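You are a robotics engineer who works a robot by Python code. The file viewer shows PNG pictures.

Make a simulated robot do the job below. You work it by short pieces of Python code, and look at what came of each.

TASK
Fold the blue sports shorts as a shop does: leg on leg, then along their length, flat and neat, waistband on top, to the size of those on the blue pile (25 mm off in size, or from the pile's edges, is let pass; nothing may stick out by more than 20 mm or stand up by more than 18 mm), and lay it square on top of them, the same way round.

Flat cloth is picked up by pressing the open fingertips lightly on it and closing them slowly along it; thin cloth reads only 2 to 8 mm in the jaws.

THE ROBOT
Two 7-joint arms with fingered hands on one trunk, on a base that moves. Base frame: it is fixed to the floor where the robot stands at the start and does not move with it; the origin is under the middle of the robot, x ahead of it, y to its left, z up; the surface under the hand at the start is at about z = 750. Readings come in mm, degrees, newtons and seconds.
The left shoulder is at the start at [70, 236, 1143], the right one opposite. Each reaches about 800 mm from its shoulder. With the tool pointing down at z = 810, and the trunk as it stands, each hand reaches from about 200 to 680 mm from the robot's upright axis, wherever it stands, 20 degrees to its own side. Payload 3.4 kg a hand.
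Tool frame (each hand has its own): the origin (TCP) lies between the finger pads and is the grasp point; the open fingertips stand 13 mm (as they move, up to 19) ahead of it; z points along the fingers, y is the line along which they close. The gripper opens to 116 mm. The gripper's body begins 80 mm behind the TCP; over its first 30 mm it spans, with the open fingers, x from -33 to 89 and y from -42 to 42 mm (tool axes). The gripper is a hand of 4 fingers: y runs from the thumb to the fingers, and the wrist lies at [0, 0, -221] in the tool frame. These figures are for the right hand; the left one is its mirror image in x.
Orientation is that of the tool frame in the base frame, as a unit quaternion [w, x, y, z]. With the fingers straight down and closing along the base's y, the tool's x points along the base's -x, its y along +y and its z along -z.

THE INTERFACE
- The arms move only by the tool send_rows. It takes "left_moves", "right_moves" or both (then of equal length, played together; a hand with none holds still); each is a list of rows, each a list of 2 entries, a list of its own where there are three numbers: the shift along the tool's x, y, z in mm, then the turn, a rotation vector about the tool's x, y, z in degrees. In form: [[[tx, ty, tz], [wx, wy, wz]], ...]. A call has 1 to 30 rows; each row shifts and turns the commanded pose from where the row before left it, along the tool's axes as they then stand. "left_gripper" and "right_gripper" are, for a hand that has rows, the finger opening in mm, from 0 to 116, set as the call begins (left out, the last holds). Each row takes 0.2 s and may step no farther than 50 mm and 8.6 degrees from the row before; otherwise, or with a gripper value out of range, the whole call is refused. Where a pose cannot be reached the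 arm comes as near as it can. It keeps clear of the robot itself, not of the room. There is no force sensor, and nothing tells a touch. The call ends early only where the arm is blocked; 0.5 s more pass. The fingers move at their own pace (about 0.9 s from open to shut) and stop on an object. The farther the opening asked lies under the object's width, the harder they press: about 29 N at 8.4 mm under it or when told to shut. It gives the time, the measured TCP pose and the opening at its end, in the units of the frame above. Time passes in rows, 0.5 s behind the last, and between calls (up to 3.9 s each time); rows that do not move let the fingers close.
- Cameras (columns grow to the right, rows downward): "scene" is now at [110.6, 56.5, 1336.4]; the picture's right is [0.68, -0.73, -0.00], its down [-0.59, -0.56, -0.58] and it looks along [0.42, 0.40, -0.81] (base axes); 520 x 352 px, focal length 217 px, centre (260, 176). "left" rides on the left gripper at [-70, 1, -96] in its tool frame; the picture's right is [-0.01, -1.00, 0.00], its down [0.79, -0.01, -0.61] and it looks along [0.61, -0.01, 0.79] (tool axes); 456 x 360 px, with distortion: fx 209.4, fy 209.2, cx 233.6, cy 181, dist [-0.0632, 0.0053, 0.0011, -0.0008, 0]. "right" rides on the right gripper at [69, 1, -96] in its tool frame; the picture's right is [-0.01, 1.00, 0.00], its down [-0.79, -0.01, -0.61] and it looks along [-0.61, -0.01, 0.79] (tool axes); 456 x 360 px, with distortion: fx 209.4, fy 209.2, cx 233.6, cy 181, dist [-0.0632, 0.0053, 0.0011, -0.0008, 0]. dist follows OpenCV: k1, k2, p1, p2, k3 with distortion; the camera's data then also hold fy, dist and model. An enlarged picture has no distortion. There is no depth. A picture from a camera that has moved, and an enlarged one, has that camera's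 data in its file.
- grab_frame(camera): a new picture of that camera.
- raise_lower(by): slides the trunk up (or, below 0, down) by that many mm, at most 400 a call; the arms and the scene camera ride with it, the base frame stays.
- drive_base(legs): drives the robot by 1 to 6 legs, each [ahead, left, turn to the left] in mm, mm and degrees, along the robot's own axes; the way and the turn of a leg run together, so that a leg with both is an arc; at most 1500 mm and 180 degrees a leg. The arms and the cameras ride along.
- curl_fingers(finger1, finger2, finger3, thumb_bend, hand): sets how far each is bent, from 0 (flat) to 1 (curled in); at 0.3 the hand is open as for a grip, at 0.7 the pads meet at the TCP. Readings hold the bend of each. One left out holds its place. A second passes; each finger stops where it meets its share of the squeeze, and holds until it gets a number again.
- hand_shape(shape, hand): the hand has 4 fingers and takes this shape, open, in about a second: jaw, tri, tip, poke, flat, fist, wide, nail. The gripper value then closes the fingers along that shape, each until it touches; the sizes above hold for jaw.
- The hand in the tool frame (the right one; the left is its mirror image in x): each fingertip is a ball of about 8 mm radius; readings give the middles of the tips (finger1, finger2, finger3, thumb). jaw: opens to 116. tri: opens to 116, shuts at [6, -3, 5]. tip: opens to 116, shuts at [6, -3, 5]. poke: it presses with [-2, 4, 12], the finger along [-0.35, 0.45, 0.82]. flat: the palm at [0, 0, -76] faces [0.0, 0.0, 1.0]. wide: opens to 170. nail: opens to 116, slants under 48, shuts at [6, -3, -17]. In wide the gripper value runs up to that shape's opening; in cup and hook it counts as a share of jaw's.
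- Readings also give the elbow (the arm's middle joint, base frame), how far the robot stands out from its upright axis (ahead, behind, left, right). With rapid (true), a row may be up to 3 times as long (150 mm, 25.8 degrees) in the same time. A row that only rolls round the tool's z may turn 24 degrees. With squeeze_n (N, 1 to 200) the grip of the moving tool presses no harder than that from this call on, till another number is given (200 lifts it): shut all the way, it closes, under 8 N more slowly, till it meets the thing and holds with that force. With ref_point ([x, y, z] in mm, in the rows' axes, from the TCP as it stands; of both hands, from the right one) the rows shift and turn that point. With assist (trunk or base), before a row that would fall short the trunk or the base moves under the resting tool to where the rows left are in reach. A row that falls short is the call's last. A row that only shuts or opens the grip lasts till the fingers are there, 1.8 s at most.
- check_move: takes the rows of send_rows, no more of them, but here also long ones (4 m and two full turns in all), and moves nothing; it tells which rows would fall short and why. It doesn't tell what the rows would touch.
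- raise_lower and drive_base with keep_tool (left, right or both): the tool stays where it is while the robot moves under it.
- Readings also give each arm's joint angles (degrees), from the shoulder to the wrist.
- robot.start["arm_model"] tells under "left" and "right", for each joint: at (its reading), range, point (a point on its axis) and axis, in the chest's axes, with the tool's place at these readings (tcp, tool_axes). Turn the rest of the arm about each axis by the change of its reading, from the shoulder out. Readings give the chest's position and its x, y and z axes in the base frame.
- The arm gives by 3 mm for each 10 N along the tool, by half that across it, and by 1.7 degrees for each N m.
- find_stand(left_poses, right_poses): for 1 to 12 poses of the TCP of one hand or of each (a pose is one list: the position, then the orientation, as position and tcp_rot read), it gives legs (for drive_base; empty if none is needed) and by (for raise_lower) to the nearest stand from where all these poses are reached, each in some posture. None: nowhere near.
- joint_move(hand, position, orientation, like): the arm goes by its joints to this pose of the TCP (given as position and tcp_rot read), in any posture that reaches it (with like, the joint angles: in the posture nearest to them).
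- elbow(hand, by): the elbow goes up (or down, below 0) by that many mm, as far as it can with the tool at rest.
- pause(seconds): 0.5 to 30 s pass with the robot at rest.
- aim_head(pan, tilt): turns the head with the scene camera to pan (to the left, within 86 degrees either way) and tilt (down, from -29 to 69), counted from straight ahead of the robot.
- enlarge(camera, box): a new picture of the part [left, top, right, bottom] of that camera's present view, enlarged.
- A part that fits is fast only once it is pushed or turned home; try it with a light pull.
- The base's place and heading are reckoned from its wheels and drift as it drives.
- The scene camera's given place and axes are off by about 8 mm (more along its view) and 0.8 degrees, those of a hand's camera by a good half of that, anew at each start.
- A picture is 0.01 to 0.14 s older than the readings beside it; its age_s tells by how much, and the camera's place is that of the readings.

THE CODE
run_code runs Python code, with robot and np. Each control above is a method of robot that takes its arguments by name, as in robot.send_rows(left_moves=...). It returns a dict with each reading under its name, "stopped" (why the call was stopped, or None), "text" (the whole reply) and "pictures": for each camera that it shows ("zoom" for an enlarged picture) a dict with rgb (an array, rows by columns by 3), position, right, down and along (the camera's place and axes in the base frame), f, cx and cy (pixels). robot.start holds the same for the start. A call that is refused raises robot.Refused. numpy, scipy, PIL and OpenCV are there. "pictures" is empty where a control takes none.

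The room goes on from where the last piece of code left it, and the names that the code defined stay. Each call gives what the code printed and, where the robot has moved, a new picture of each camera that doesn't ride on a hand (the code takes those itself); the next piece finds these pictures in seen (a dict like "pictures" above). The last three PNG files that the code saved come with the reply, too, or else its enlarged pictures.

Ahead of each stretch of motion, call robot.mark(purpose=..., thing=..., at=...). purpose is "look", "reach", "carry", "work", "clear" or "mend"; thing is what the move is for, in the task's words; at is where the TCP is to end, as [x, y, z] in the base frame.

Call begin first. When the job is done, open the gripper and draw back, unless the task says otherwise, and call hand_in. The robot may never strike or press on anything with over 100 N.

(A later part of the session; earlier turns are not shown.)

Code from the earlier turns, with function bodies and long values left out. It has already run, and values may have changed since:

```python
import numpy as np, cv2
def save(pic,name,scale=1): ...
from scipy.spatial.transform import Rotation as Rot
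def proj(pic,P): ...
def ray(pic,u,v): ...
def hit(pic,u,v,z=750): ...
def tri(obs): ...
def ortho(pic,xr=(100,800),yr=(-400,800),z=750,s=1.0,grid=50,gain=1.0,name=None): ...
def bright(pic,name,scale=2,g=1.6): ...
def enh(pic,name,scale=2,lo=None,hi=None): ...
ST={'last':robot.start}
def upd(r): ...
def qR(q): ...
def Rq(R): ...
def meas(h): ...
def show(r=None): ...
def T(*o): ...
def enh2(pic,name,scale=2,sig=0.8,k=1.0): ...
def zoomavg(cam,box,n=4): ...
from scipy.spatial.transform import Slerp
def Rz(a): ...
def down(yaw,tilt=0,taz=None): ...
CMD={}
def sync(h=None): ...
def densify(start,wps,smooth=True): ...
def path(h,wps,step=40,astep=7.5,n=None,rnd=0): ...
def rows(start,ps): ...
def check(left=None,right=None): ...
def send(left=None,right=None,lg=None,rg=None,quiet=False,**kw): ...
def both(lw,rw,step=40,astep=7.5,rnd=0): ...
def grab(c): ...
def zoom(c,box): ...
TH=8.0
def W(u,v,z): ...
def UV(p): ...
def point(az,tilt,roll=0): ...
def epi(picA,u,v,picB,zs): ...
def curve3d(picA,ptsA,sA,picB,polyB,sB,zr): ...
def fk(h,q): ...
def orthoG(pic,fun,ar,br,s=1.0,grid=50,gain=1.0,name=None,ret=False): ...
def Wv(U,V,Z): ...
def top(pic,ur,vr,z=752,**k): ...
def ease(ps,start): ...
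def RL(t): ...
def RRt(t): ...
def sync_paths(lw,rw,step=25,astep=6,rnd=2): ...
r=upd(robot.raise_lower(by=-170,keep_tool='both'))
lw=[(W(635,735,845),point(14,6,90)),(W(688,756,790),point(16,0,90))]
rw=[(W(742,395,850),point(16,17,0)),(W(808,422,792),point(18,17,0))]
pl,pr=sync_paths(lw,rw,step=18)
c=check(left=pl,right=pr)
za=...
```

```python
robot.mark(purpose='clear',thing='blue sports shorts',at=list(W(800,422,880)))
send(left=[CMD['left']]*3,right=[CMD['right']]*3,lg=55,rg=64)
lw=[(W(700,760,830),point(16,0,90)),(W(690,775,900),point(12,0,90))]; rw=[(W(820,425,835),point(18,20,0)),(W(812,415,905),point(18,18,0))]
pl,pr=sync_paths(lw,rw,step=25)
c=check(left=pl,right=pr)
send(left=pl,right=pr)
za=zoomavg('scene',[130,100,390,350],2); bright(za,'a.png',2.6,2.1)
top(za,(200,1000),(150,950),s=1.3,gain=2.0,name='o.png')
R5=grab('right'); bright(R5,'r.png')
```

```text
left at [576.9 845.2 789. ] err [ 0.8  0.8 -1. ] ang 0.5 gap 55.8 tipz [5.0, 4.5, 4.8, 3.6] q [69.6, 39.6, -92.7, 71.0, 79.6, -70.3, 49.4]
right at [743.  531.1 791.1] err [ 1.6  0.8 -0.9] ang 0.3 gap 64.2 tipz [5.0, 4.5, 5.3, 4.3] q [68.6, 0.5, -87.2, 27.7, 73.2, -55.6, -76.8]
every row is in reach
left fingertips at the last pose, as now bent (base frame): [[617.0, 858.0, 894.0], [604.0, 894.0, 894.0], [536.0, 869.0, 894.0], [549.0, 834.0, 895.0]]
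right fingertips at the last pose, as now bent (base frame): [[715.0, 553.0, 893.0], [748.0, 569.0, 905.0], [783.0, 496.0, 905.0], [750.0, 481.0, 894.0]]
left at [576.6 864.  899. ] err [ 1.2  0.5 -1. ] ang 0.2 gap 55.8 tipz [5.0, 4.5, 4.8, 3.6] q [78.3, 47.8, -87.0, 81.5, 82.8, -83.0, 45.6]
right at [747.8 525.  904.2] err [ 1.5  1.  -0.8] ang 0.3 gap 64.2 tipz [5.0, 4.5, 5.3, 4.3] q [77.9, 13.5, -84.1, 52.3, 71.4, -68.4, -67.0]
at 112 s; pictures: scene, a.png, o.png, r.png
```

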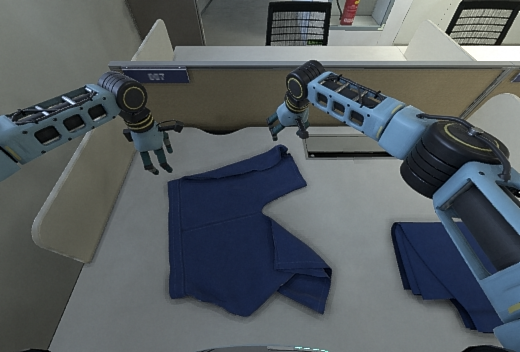

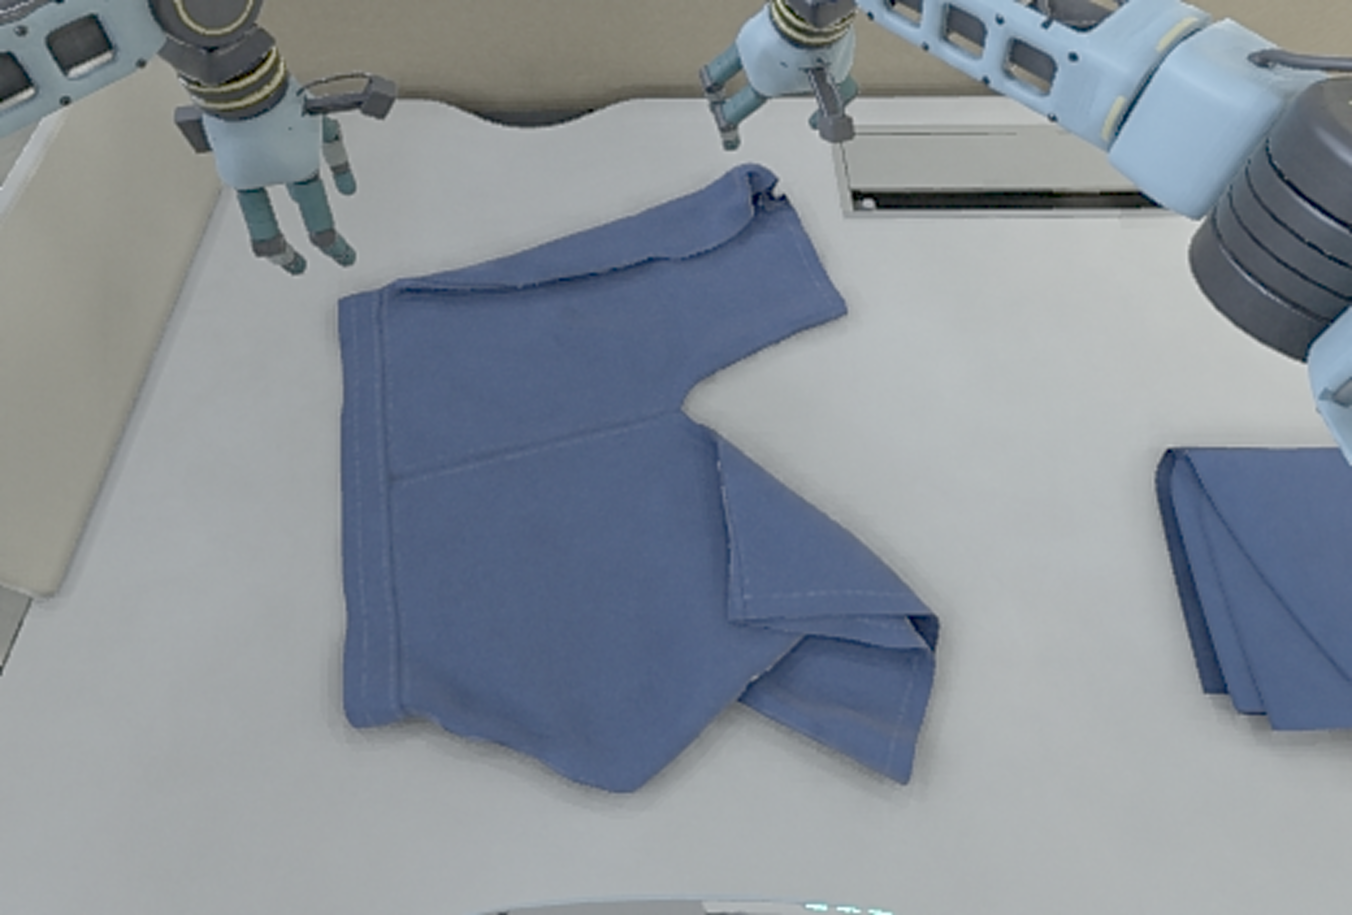

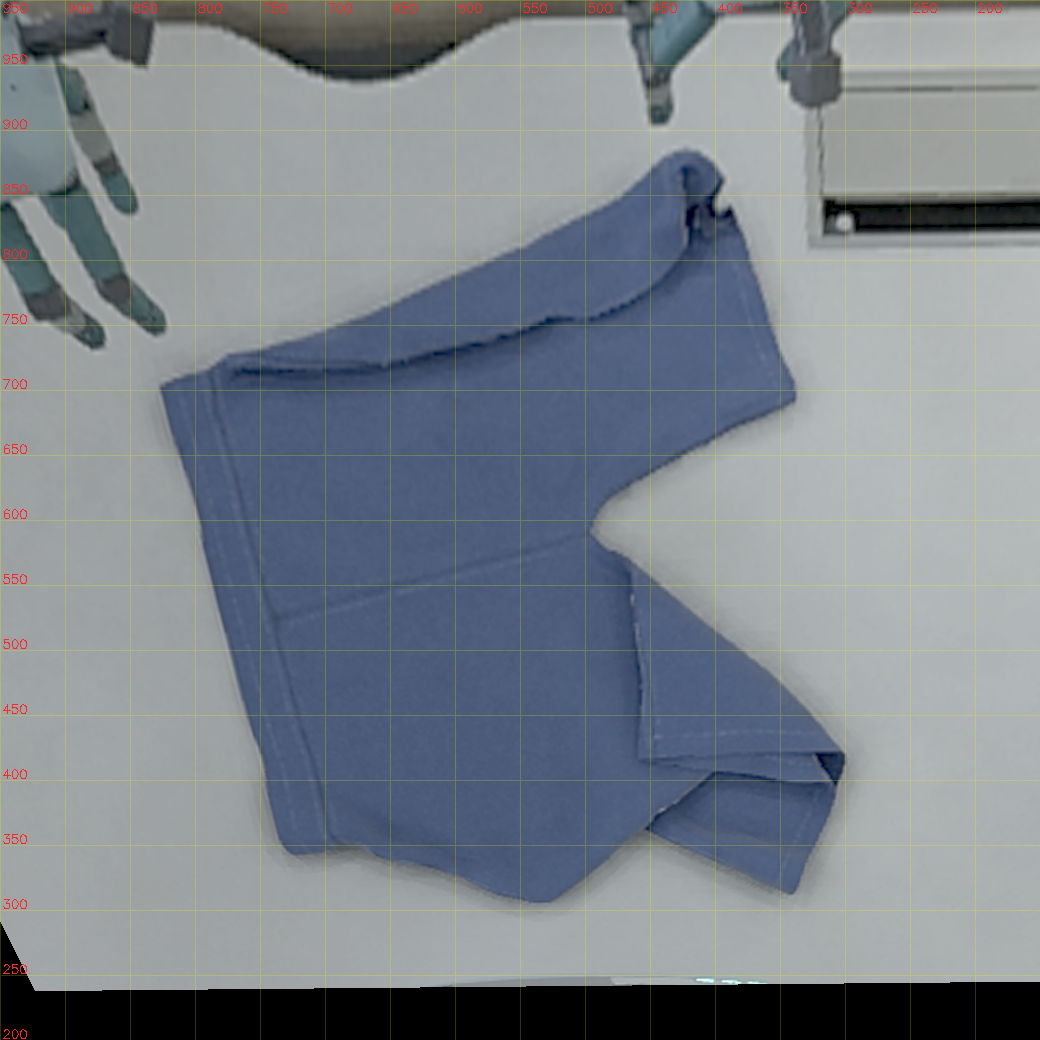

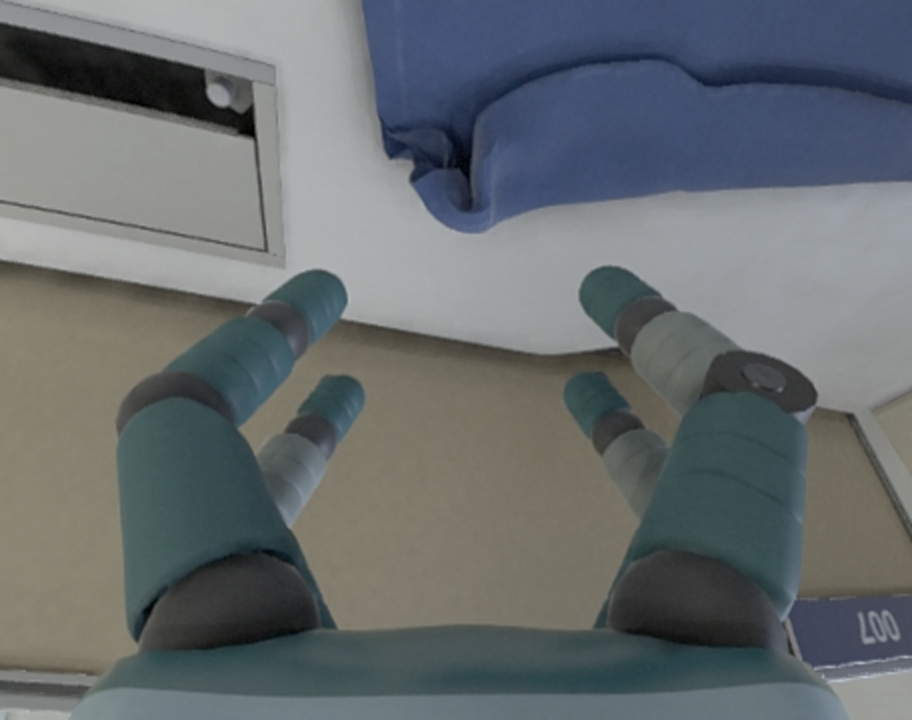

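```python
zr=zoomavg('right',[165,20,295,125],3); bright(zr,'a.png',2.4,1.6)
uv=proj(za,W(840,410,760)); S6=grab('scene'); uv=proj(S6,W(835,415,760))
zs=zoomavg('scene',[uv[0]-30,uv[1]-20,uv[0]+30,uv[1]+20],3); bright(zs,'b.png',2.2,2.1)
L5=grab('left'); bright(L5,'l.png')
```

```text
at 112 s; pictures: a.png, b.png, l.png
```

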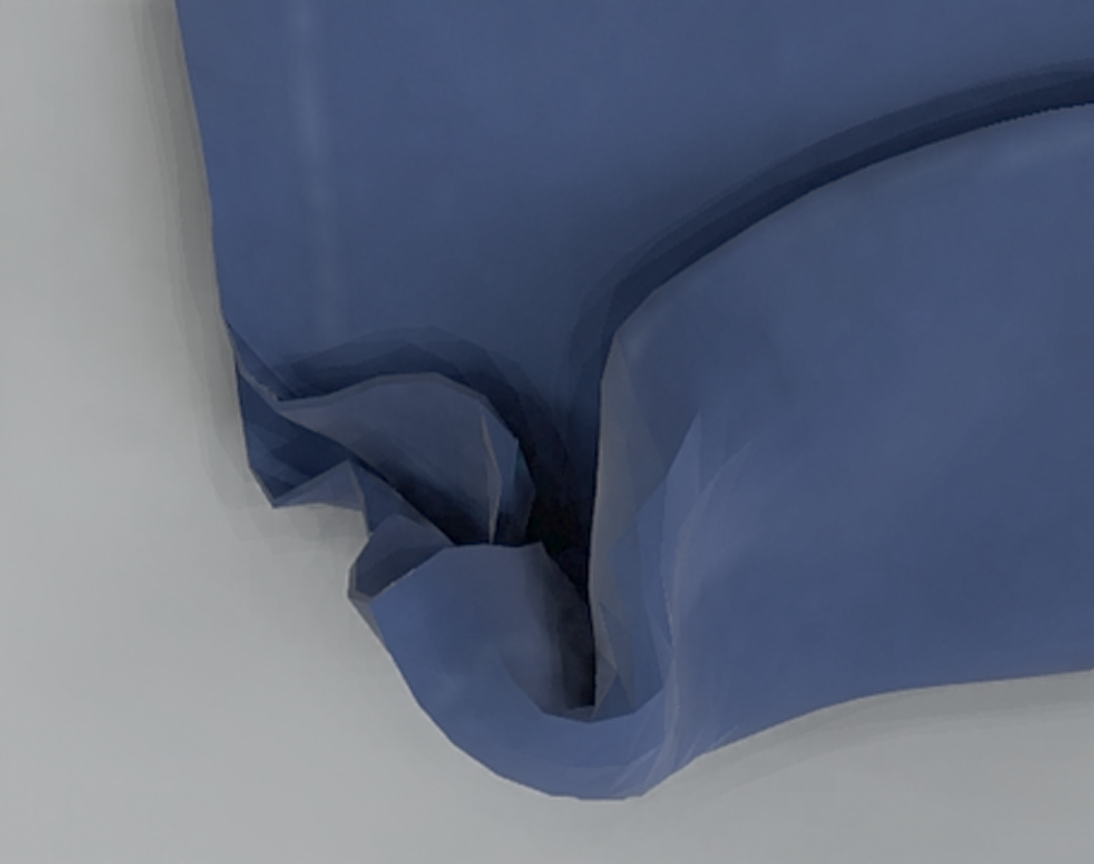

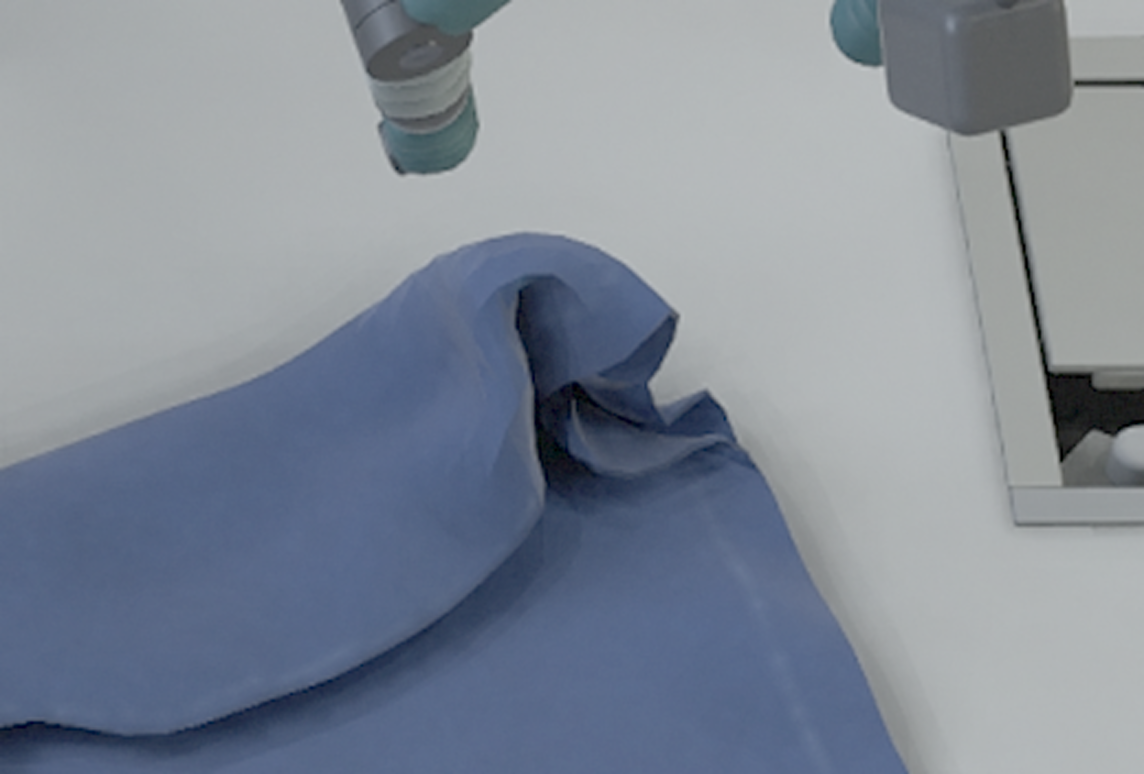

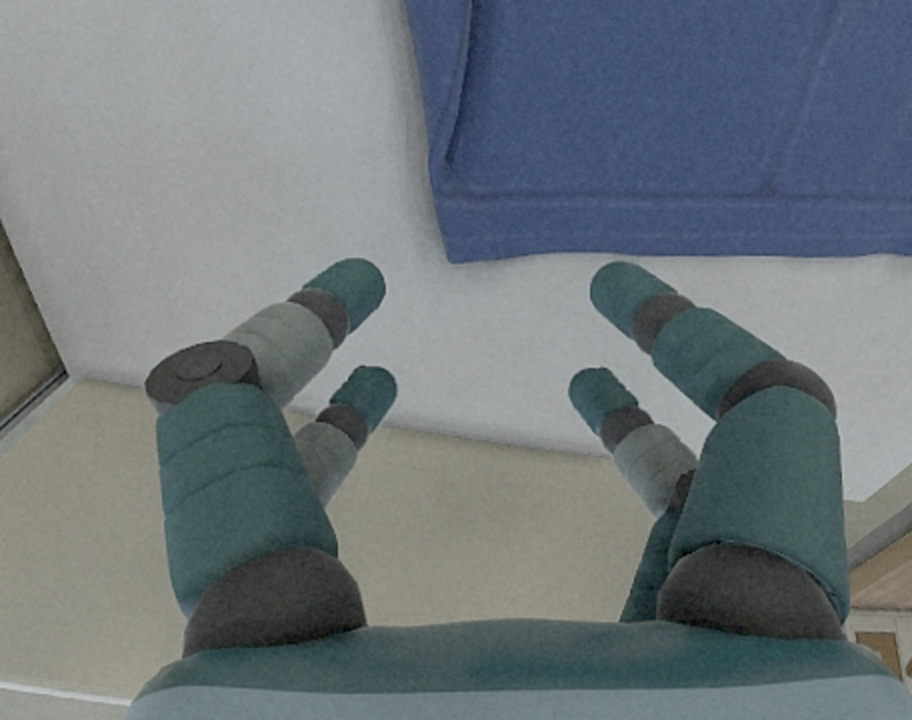

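```python
for nm,a,b in[('corner',(541,545),(573,385)),('hem kink',(351,590),(677,316)),('hem low',(275,503),(708,391)),('loop',(595,715),(530,280)),('flap edge',(618,335),(545,498)),('hem top layer',(440,375),(625,475)),('hem start',(228,325),(755,467))]:
    P,e=T((zr,*a,2.4),(zs,*b,2.2)); print(nm,UV(P),e)
print('inner hem corner',UV(hit(za,846/2.6,313/2.6,752)))
ch=robot.enlarge(camera='left',box=[0,0,456,360])
```

```text
corner [839.7 417.  759.6] [3.6 3.6]
hem kink [855.3 394.1 760.8] [1.8 1.8]
hem low [872.2 381.3 717.2] [1.1 1.1]
loop [844.4 427.  786.6] [3.9 3.9]
flap edge [816.8 421.6 748.6] [1.5 1.5]
hem top layer [838.8 402.  728.8] [0.9 0.9]
hem start [844.6 372.4 723.7] [0.7 0.7]
inner hem corner [691.3 338.5 752. ]
at 112 s; pictures: 160_zoom.png
```

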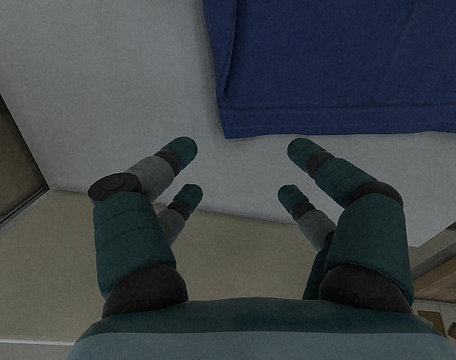

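```python
for nm,a,z in[('corner',(541,545),786),('hem kink',(351,590),788),('hem low',(275,503),753),('loop',(595,715),805),('loop outer',(600,795),800),('flap edge',(618,335),776),('hem top layer',(440,375),762),('hem start',(228,325),753),('hem top',(450,548),788)]:
    print(nm,UV(hit(zr,a[0]/2.4,a[1]/2.4,z)))
top(R5,(650,950),(300,650),s=3,gain=1.6,name='o.png')
for tl in(25,35,42):
    r=robot.find_stand(right_poses=[list(W(900,405,800))+Rq(point(15,tl,0))]); print(tl,r['text'])
```

```text
corner [827.9 415.6 786. ]
hem kink [839.5 394.3 788. ]
hem low [851.8 382.9 753. ]
loop [836.  425.2 805. ]
loop outer [850.8 430.7 800. ]
flap edge [806.2 418.5 776. ]
hem top layer [823.5 400.6 762. ]
hem start [830.  373.5 753. ]
hem top [830.4 404.8 788. ]
25 legs: [[75.0, 0.0, 0.0], [0.0, 0.0, 15.0]]
by: -200.0
35 legs: [[75.0, 0.0, 0.0], [0.0, 0.0, 15.0]]
by: -100.0
42 legs: [[75.0, 0.0, 0.0], [0.0, 0.0, 15.0]]
by: -100.0
at 112 s; pictures: scene, o.png
```

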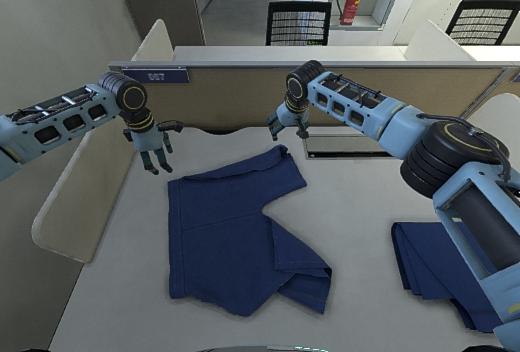

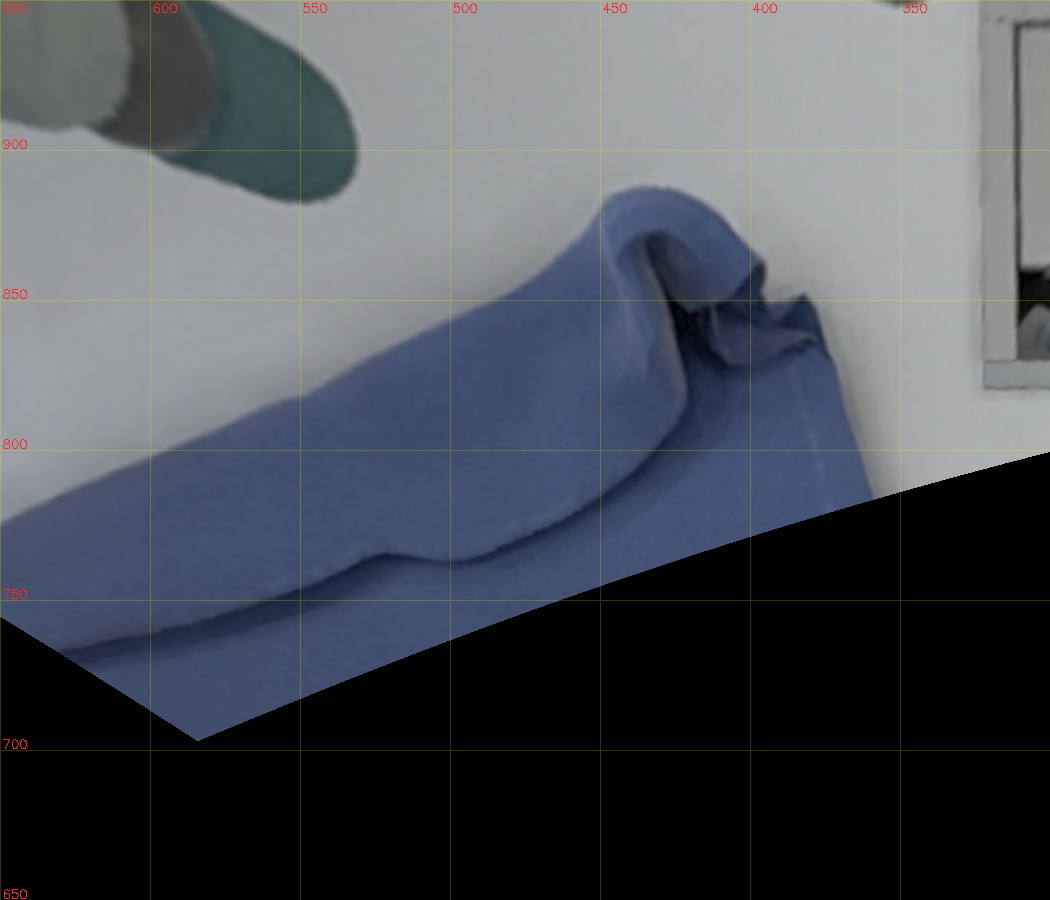

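```python
robot.mark(purpose='work',thing='blue sports shorts',at=list(W(905,445,778)))
r=upd(robot.drive_base(legs=[[45,0,0]],keep_tool='both')); print(r['stopped'])
r=upd(robot.raise_lower(by=-95,keep_tool='both')); show(); sync()
print(UV(list(r['robot x, y, heading'][:2])+[0]))
RP=down(TH+16+180,20,TH-74)   # left: camera toward the robot, wrist leaning left
RS=point(15,30,0)
lw=[(W(675,640,860),Slerp([0,1],Rot.concatenate([CMD['left'][1],RP]))(0.6)),(W(665,572,800),RP),(W(665,570,766),RP)]
rw=[(W(770,412,870),point(16,25,0)),(W(738,413,810),RS),(W(738,415,778),RS)]
pl,pr=sync_paths(lw,rw,step=22,astep=8)
st1=[(W(738+77*k/6,415+10*k/6,778),RS) for k in range(1,7)]; st2=[(W(815+90*k/7,425+20*k/7,778),RS) for k in range(1,8)]
print(len(pl)); c=check(left=pl+[pl[-1]]*13,right=pr+st1+st2)
```

```text
None
t 115.1 stopped None base [125.6, 513.6, 8.4] chest [128.6, 518.6, 1108.8]
left [575.1, 862.9, 900.0] [0.001, 0.572, 0.82, 0.001] gap 55.8 q [87.0, 56.9, -83.7, 97.6, 88.6, -93.7, 52.2] elb [299.0, 998.1, 1103.0]
right [745.5, 523.5, 905.2] [0.154, -0.222, 0.962, 0.033] gap 64.2 q [86.3, 24.2, -82.8, 75.3, 74.9, -79.5, -56.2] elb [500.0, 248.0, 1095.0]
[195.9 491.1   0. ]
13
every row is in reach
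left fingertips at the last pose, as now bent (base frame): [[576.0, 617.0, 772.0], [611.0, 632.0, 772.0], [583.0, 694.0, 748.0], [548.0, 679.0, 749.0]]
right fingertips at the last pose, as now bent (base frame): [[807.0, 598.0, 763.0], [837.0, 611.0, 782.0], [868.0, 536.0, 782.0], [838.0, 524.0, 763.0]]
at 115 s; pictures: scene
```

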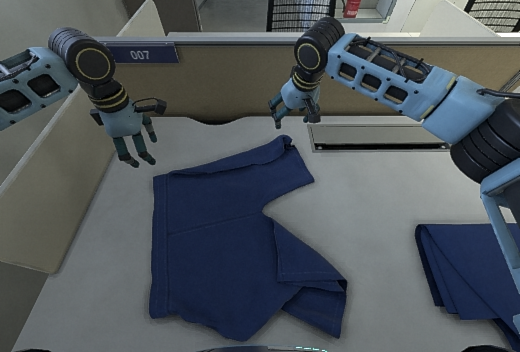

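```python
send(left=pl,right=pr,lg=2,rg=40)
R5=grab('right'); bright(R5,'r.png')
S6=grab('scene'); uv=proj(S6,W(760,470,770))
zs=zoom('scene',[uv[0]-70,uv[1]-50,uv[0]+70,uv[1]+50]); bright(zs,'b.png',2.2,2.1)
```

```text
left at [579.3 656.9 765.5] err [ 0.1 -0.1 -0.5] ang 0.4 gap 0.0 tipz [4.6, 4.0, 4.2, 3.8] q [70.2, 41.0, -89.5, 101.4, 77.9, -61.2, -14.7]
right at [673.5 513.7 777.5] err [ 0.4  0.  -0.5] ang 0.1 gap 39.1 tipz [4.9, 5.0, 5.6, 5.4] q [71.9, 36.8, -93.0, 102.6, 45.7, -63.5, -27.9]
at 119 s; pictures: scene, r.png, b.png
```

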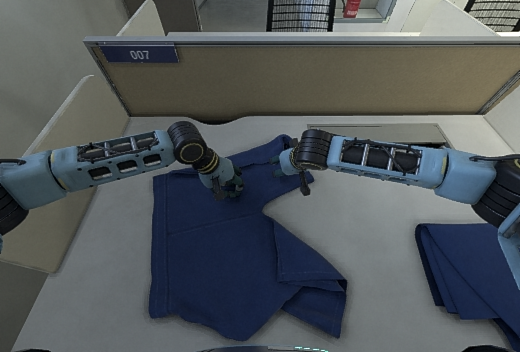

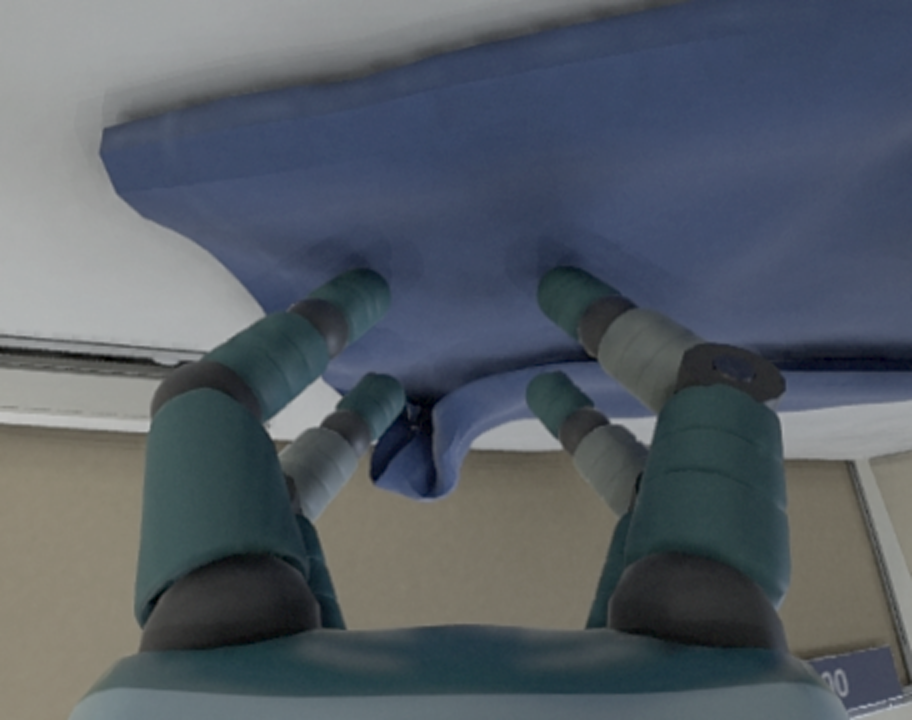

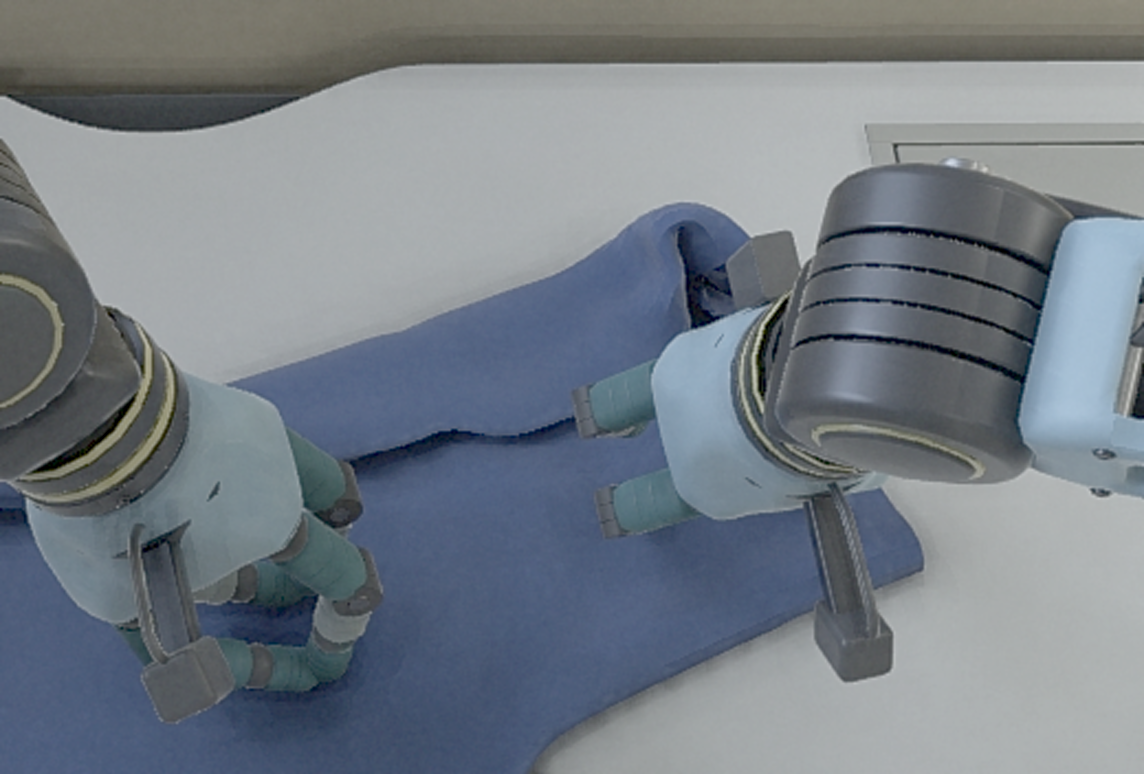

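```python
st1=[(W(738+77*k/6,415+10*k/6,779.5),RS) for k in range(1,7)]; st2=[(W(815+92*k/7,425+20*k/7,779.5),RS) for k in range(1,8)]
send(left=[(W(665,570,763.5),RP)],right=st1)
R5=grab('right'); bright(R5,'r0.png')
send(right=st2,rg=80)
R5=grab('right'); bright(R5,'r.png')
S6=grab('scene'); uv=proj(S6,W(800,470,770))
zs=zoom('scene',[uv[0]-70,uv[1]-50,uv[0]+70,uv[1]+50]); bright(zs,'b.png',2.2,2.1)
```

```text
left at [579.2 657.3 764.8] err [0.  0.3 1.3] ang 0.4 gap 0.0 tipz [4.6, 4.0, 4.2, 3.1] q [70.1, 41.1, -89.5, 101.3, 77.7, -61.0, -14.8]
right at [748.2 535.1 778.8] err [ 0.3  0.8 -0.7] ang 0.1 gap 39.1 tipz [4.9, 5.0, 5.6, 5.4] q [73.0, 26.1, -90.2, 80.1, 53.5, -58.4, -40.8]
right at [836.2 567.6 778.5] err [-0.   0.7 -1. ] ang 0.1 gap 80.0 tipz [5.2, 5.6, 5.5, 5.1] q [73.8, 2.1, -84.1, 33.9, 65.0, -51.1, -67.2]
at 123 s; pictures: scene, r0.png, r.png, b.png
```

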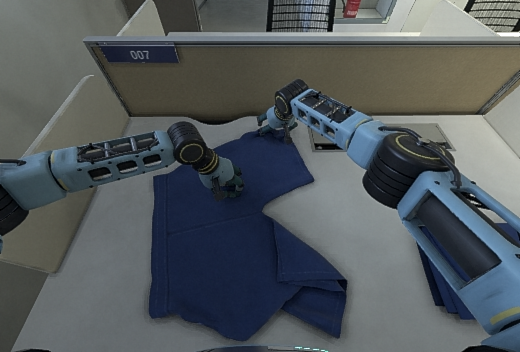

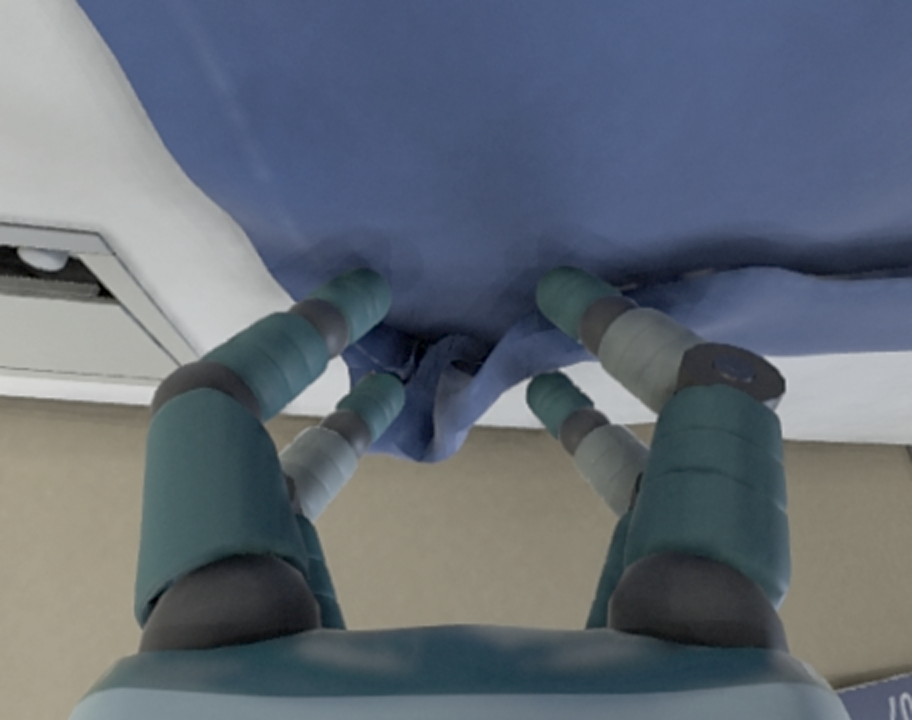

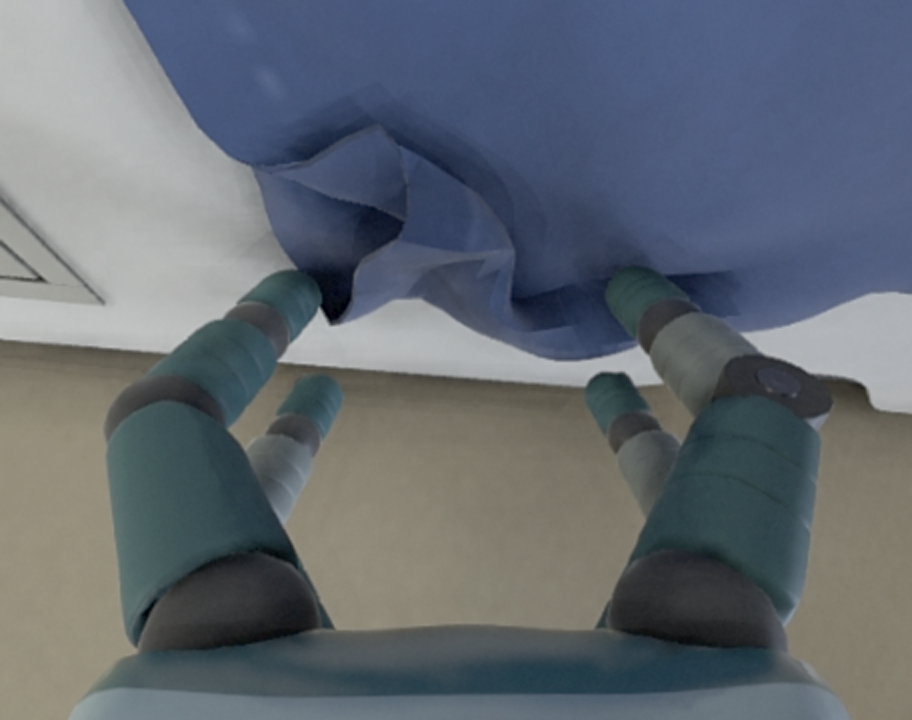

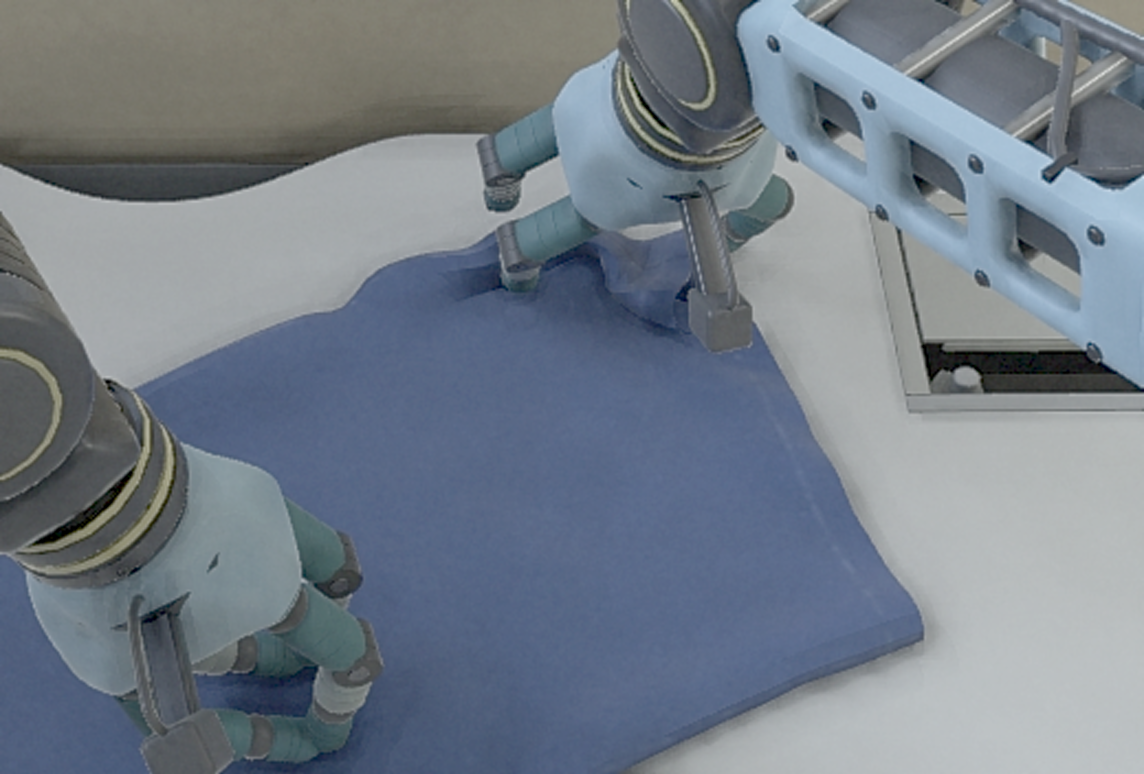

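```python
zr=zoomavg('right',[100,50,340,190],3); bright(zr,'a.png',2.4,1.5)
for nm,a in[('hem start',(255,168)),('top layer tip',(381,125)),('mid',(403,230)),('corner',(332,322)),('knot',(512,250)),('seam',(420,297)),('edge',(550,358))]:
    print(nm,[UV(hit(R5,a[0]/2,a[1]/2,z)) for z in(755,770,785)])
print([UV(CMD['right'][0]+RS.apply(t)) for t in ST['last']['right_fingertips']])
```

```text
hem start [array([875.2, 390.7, 755. ]), array([859.9, 396.4, 770. ]), array([844.6, 402.2, 785. ])]
top layer tip [array([858.7, 416.3, 755. ]), array([846.9, 416.7, 770. ]), array([835. , 417.2, 785. ])]
mid [array([887.9, 423.9, 755. ]), array([870. , 422.7, 770. ]), array([852.1, 421.6, 785. ])]
corner [array([943.9, 404.4, 755. ]), array([914.3, 407.3, 770. ]), array([884.7, 410.2, 785. ])]
knot [array([888.8, 453.6, 755. ]), array([870.7, 446.3, 770. ]), array([852.6, 439. , 785. ])]
seam [array([919.2, 433. , 755. ]), array([894.7, 429.9, 770. ]), array([870.3, 426.9, 785. ])]
edge [array([955.5, 495.6, 755. ]), array([923.5, 479.5, 770. ]), array([891.4, 463.4, 785. ])]
[array([881.4, 488. , 765.6]), array([913.2, 496.2, 784.2]), array([938.5, 403.1, 784.5]), array([905.8, 395. , 765.5])]
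at 123 s; pictures: a.png
```

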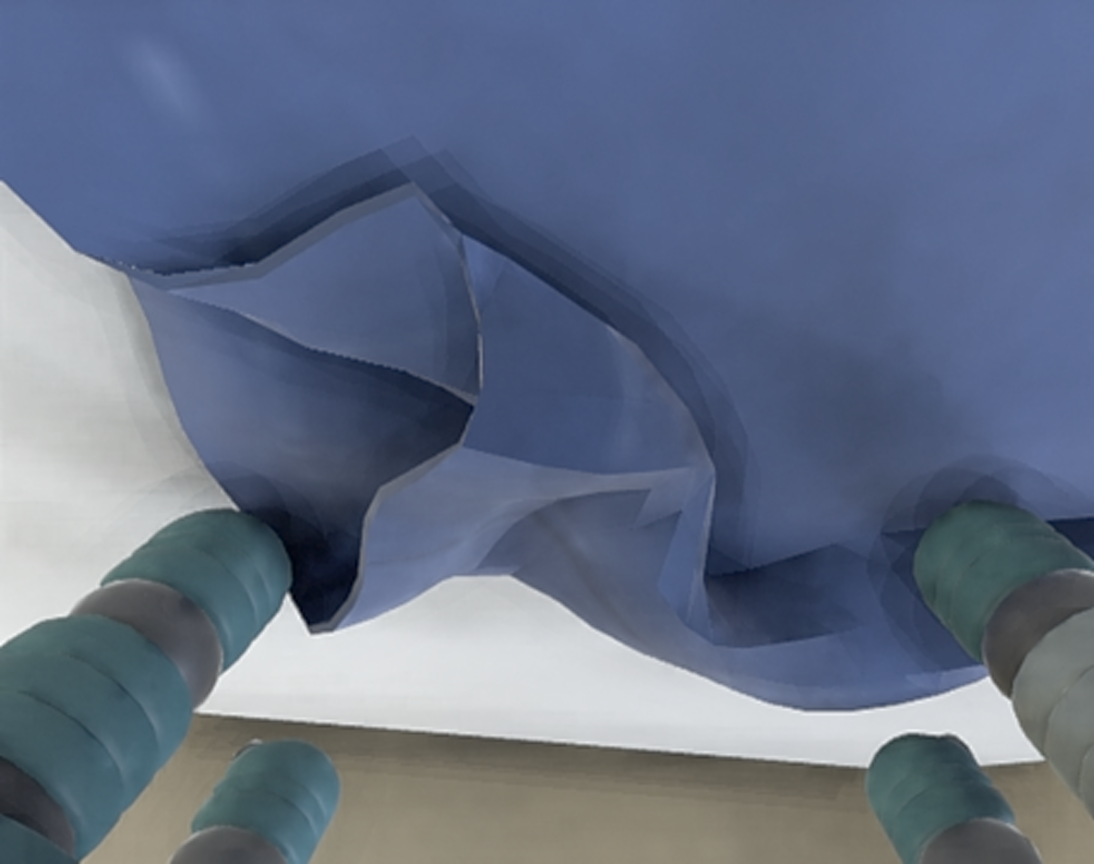

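```python
RS2=point(12,38,0)
up=[(W(903,445,800),RS),(W(885,438,818),point(14,33,0)),(W(860,432,820),point(13,36,0)),(W(840,429,812),RS2),(W(833,428,795),RS2),(W(833,428,780),RS2)]
st=[(W(833+97*k/8,428-6*k/8,779),RS2) for k in range(1,9)]
c=check(right=up+st)
if 'every row is in reach' in c['text']:
    robot.mark(purpose='work',thing='blue sports shorts',at=list(W(930,422,779)))
    send(right=up[:1],quiet=True)
    send(right=up[1:],rg=12)
    R5=grab('right'); bright(R5,'r0.png')
    send(right=st)
    R5=grab('right'); bright(R5,'r.png')
```

```text
every row is in reach
right fingertips at the last pose, as now bent (base frame): [[835.0, 588.0, 763.0], [863.0, 598.0, 786.0], [896.0, 508.0, 786.0], [868.0, 498.0, 763.0]]
right at [765.3 540.  778.9] err [-0.   0.2 -1.1] ang 0.2 gap 10.8 tipz [4.4, 5.2, 5.0, 5.2] q [72.0, 26.1, -92.1, 80.8, 42.6, -53.6, -31.0]
right at [863.  546.5 778.4] err [ 0.8 -0.8 -0.6] ang 0.3 gap 11.2 tipz [4.4, 5.2, 5.0, 5.2] q [72.6, 6.8, -86.6, 38.0, 59.0, -42.5, -59.0]
at 129 s; pictures: scene, r0.png, r.png
```

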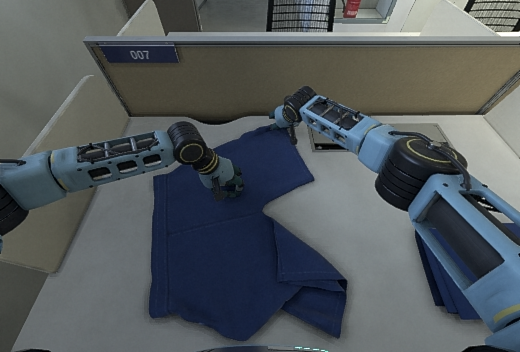

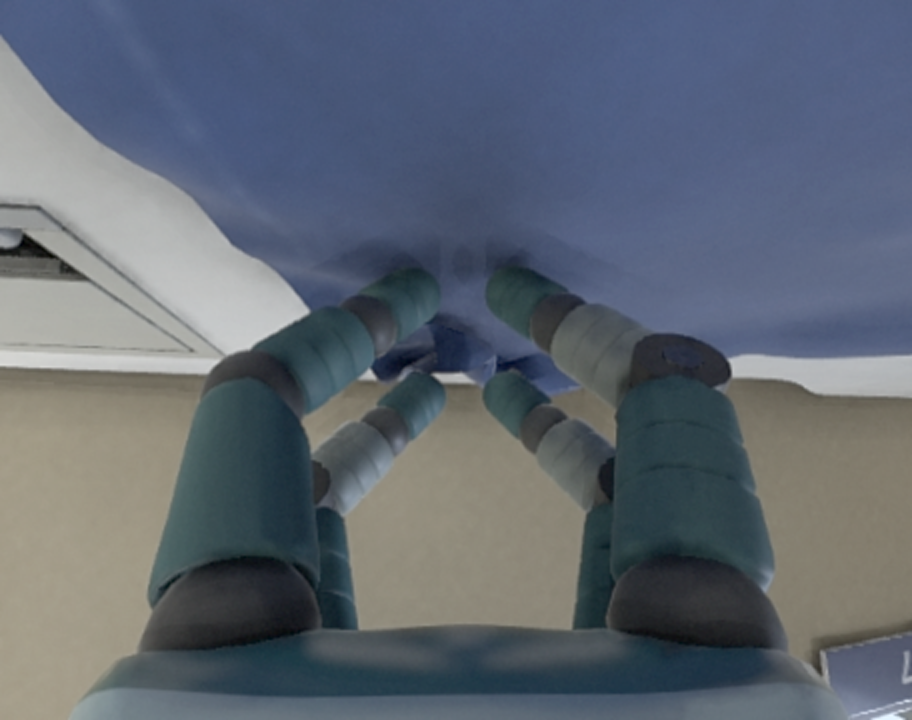

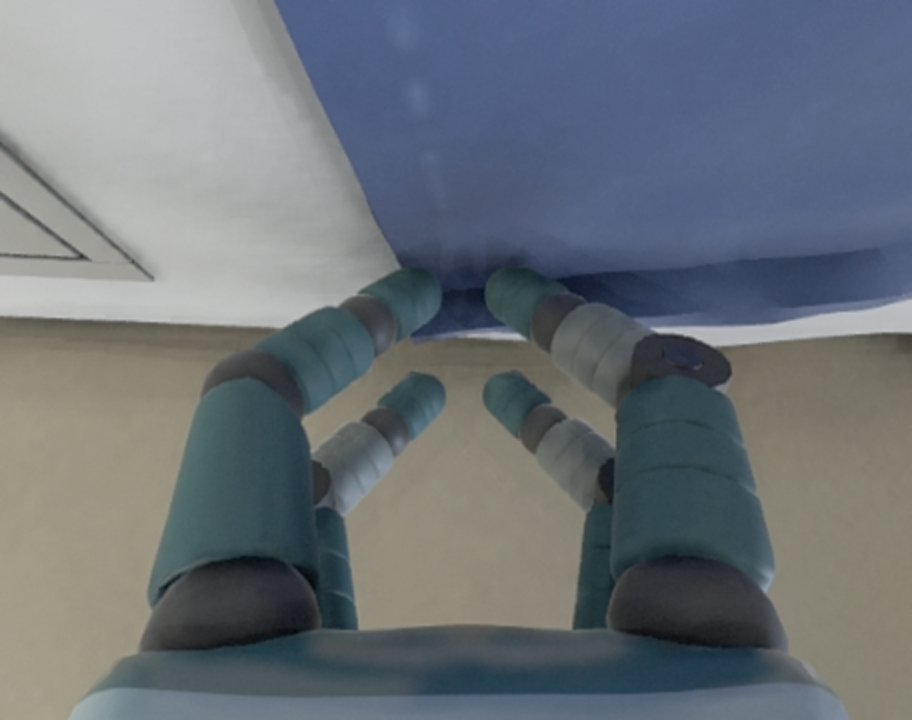

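```python
robot.mark(purpose='reach',thing='near leg of the blue sports shorts',at=list(W(320,345,766)))
lw=[(W(665,573,800),RP),(W(640,660,880),down(TH+175,12,TH-74)),(W(600,770,930),down(TH+160,0))]
rw=[(W(928,422,815),RS2),(W(800,350,900),point(8,25,0)),(W(620,250,940),point(0,5,0))]
pl,pr=sync_paths(lw,rw,step=35,astep=8)
c=check(left=pl,right=pr)
if 'every row is in reach' in c['text']:
    send(left=pl[:2],right=pr[:2],quiet=True)
    send(left=pl[2:],right=pr[2:],lg=50,rg=50)
    za=zoomavg('scene',[110,100,390,350],2); bright(za,'a.png',2.6,2.1)
    top(za,(250,1000),(150,950),s=1.3,gain=2.0,name='o.png')
```

```text
every row is in reach
left fingertips at the last pose, as now bent (base frame): [[467.0, 846.0, 924.0], [504.0, 837.0, 925.0], [506.0, 845.0, 925.0], [469.0, 854.0, 926.0]]
right fingertips at the last pose, as now bent (base frame): [[558.0, 346.0, 932.0], [596.0, 351.0, 936.0], [600.0, 323.0, 936.0], [562.0, 318.0, 932.0]]
left at [486.5 846.7 928.7] err [-0.5  0.7 -1.3] ang 0.1 gap 48.4 tipz [3.6, 4.7, 5.1, 4.4] q [88.8, 70.3, -80.5, 120.2, 93.7, -97.4, -60.5]
right at [578.  333.9 938.8] err [-1.2  0.  -1.2] ang 0.1 gap 49.3 tipz [4.5, 5.0, 4.5, 4.9] q [89.4, 67.0, -79.3, 121.5, 90.8, -95.8, -35.0]
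at 133 s; pictures: scene, a.png, o.png
```

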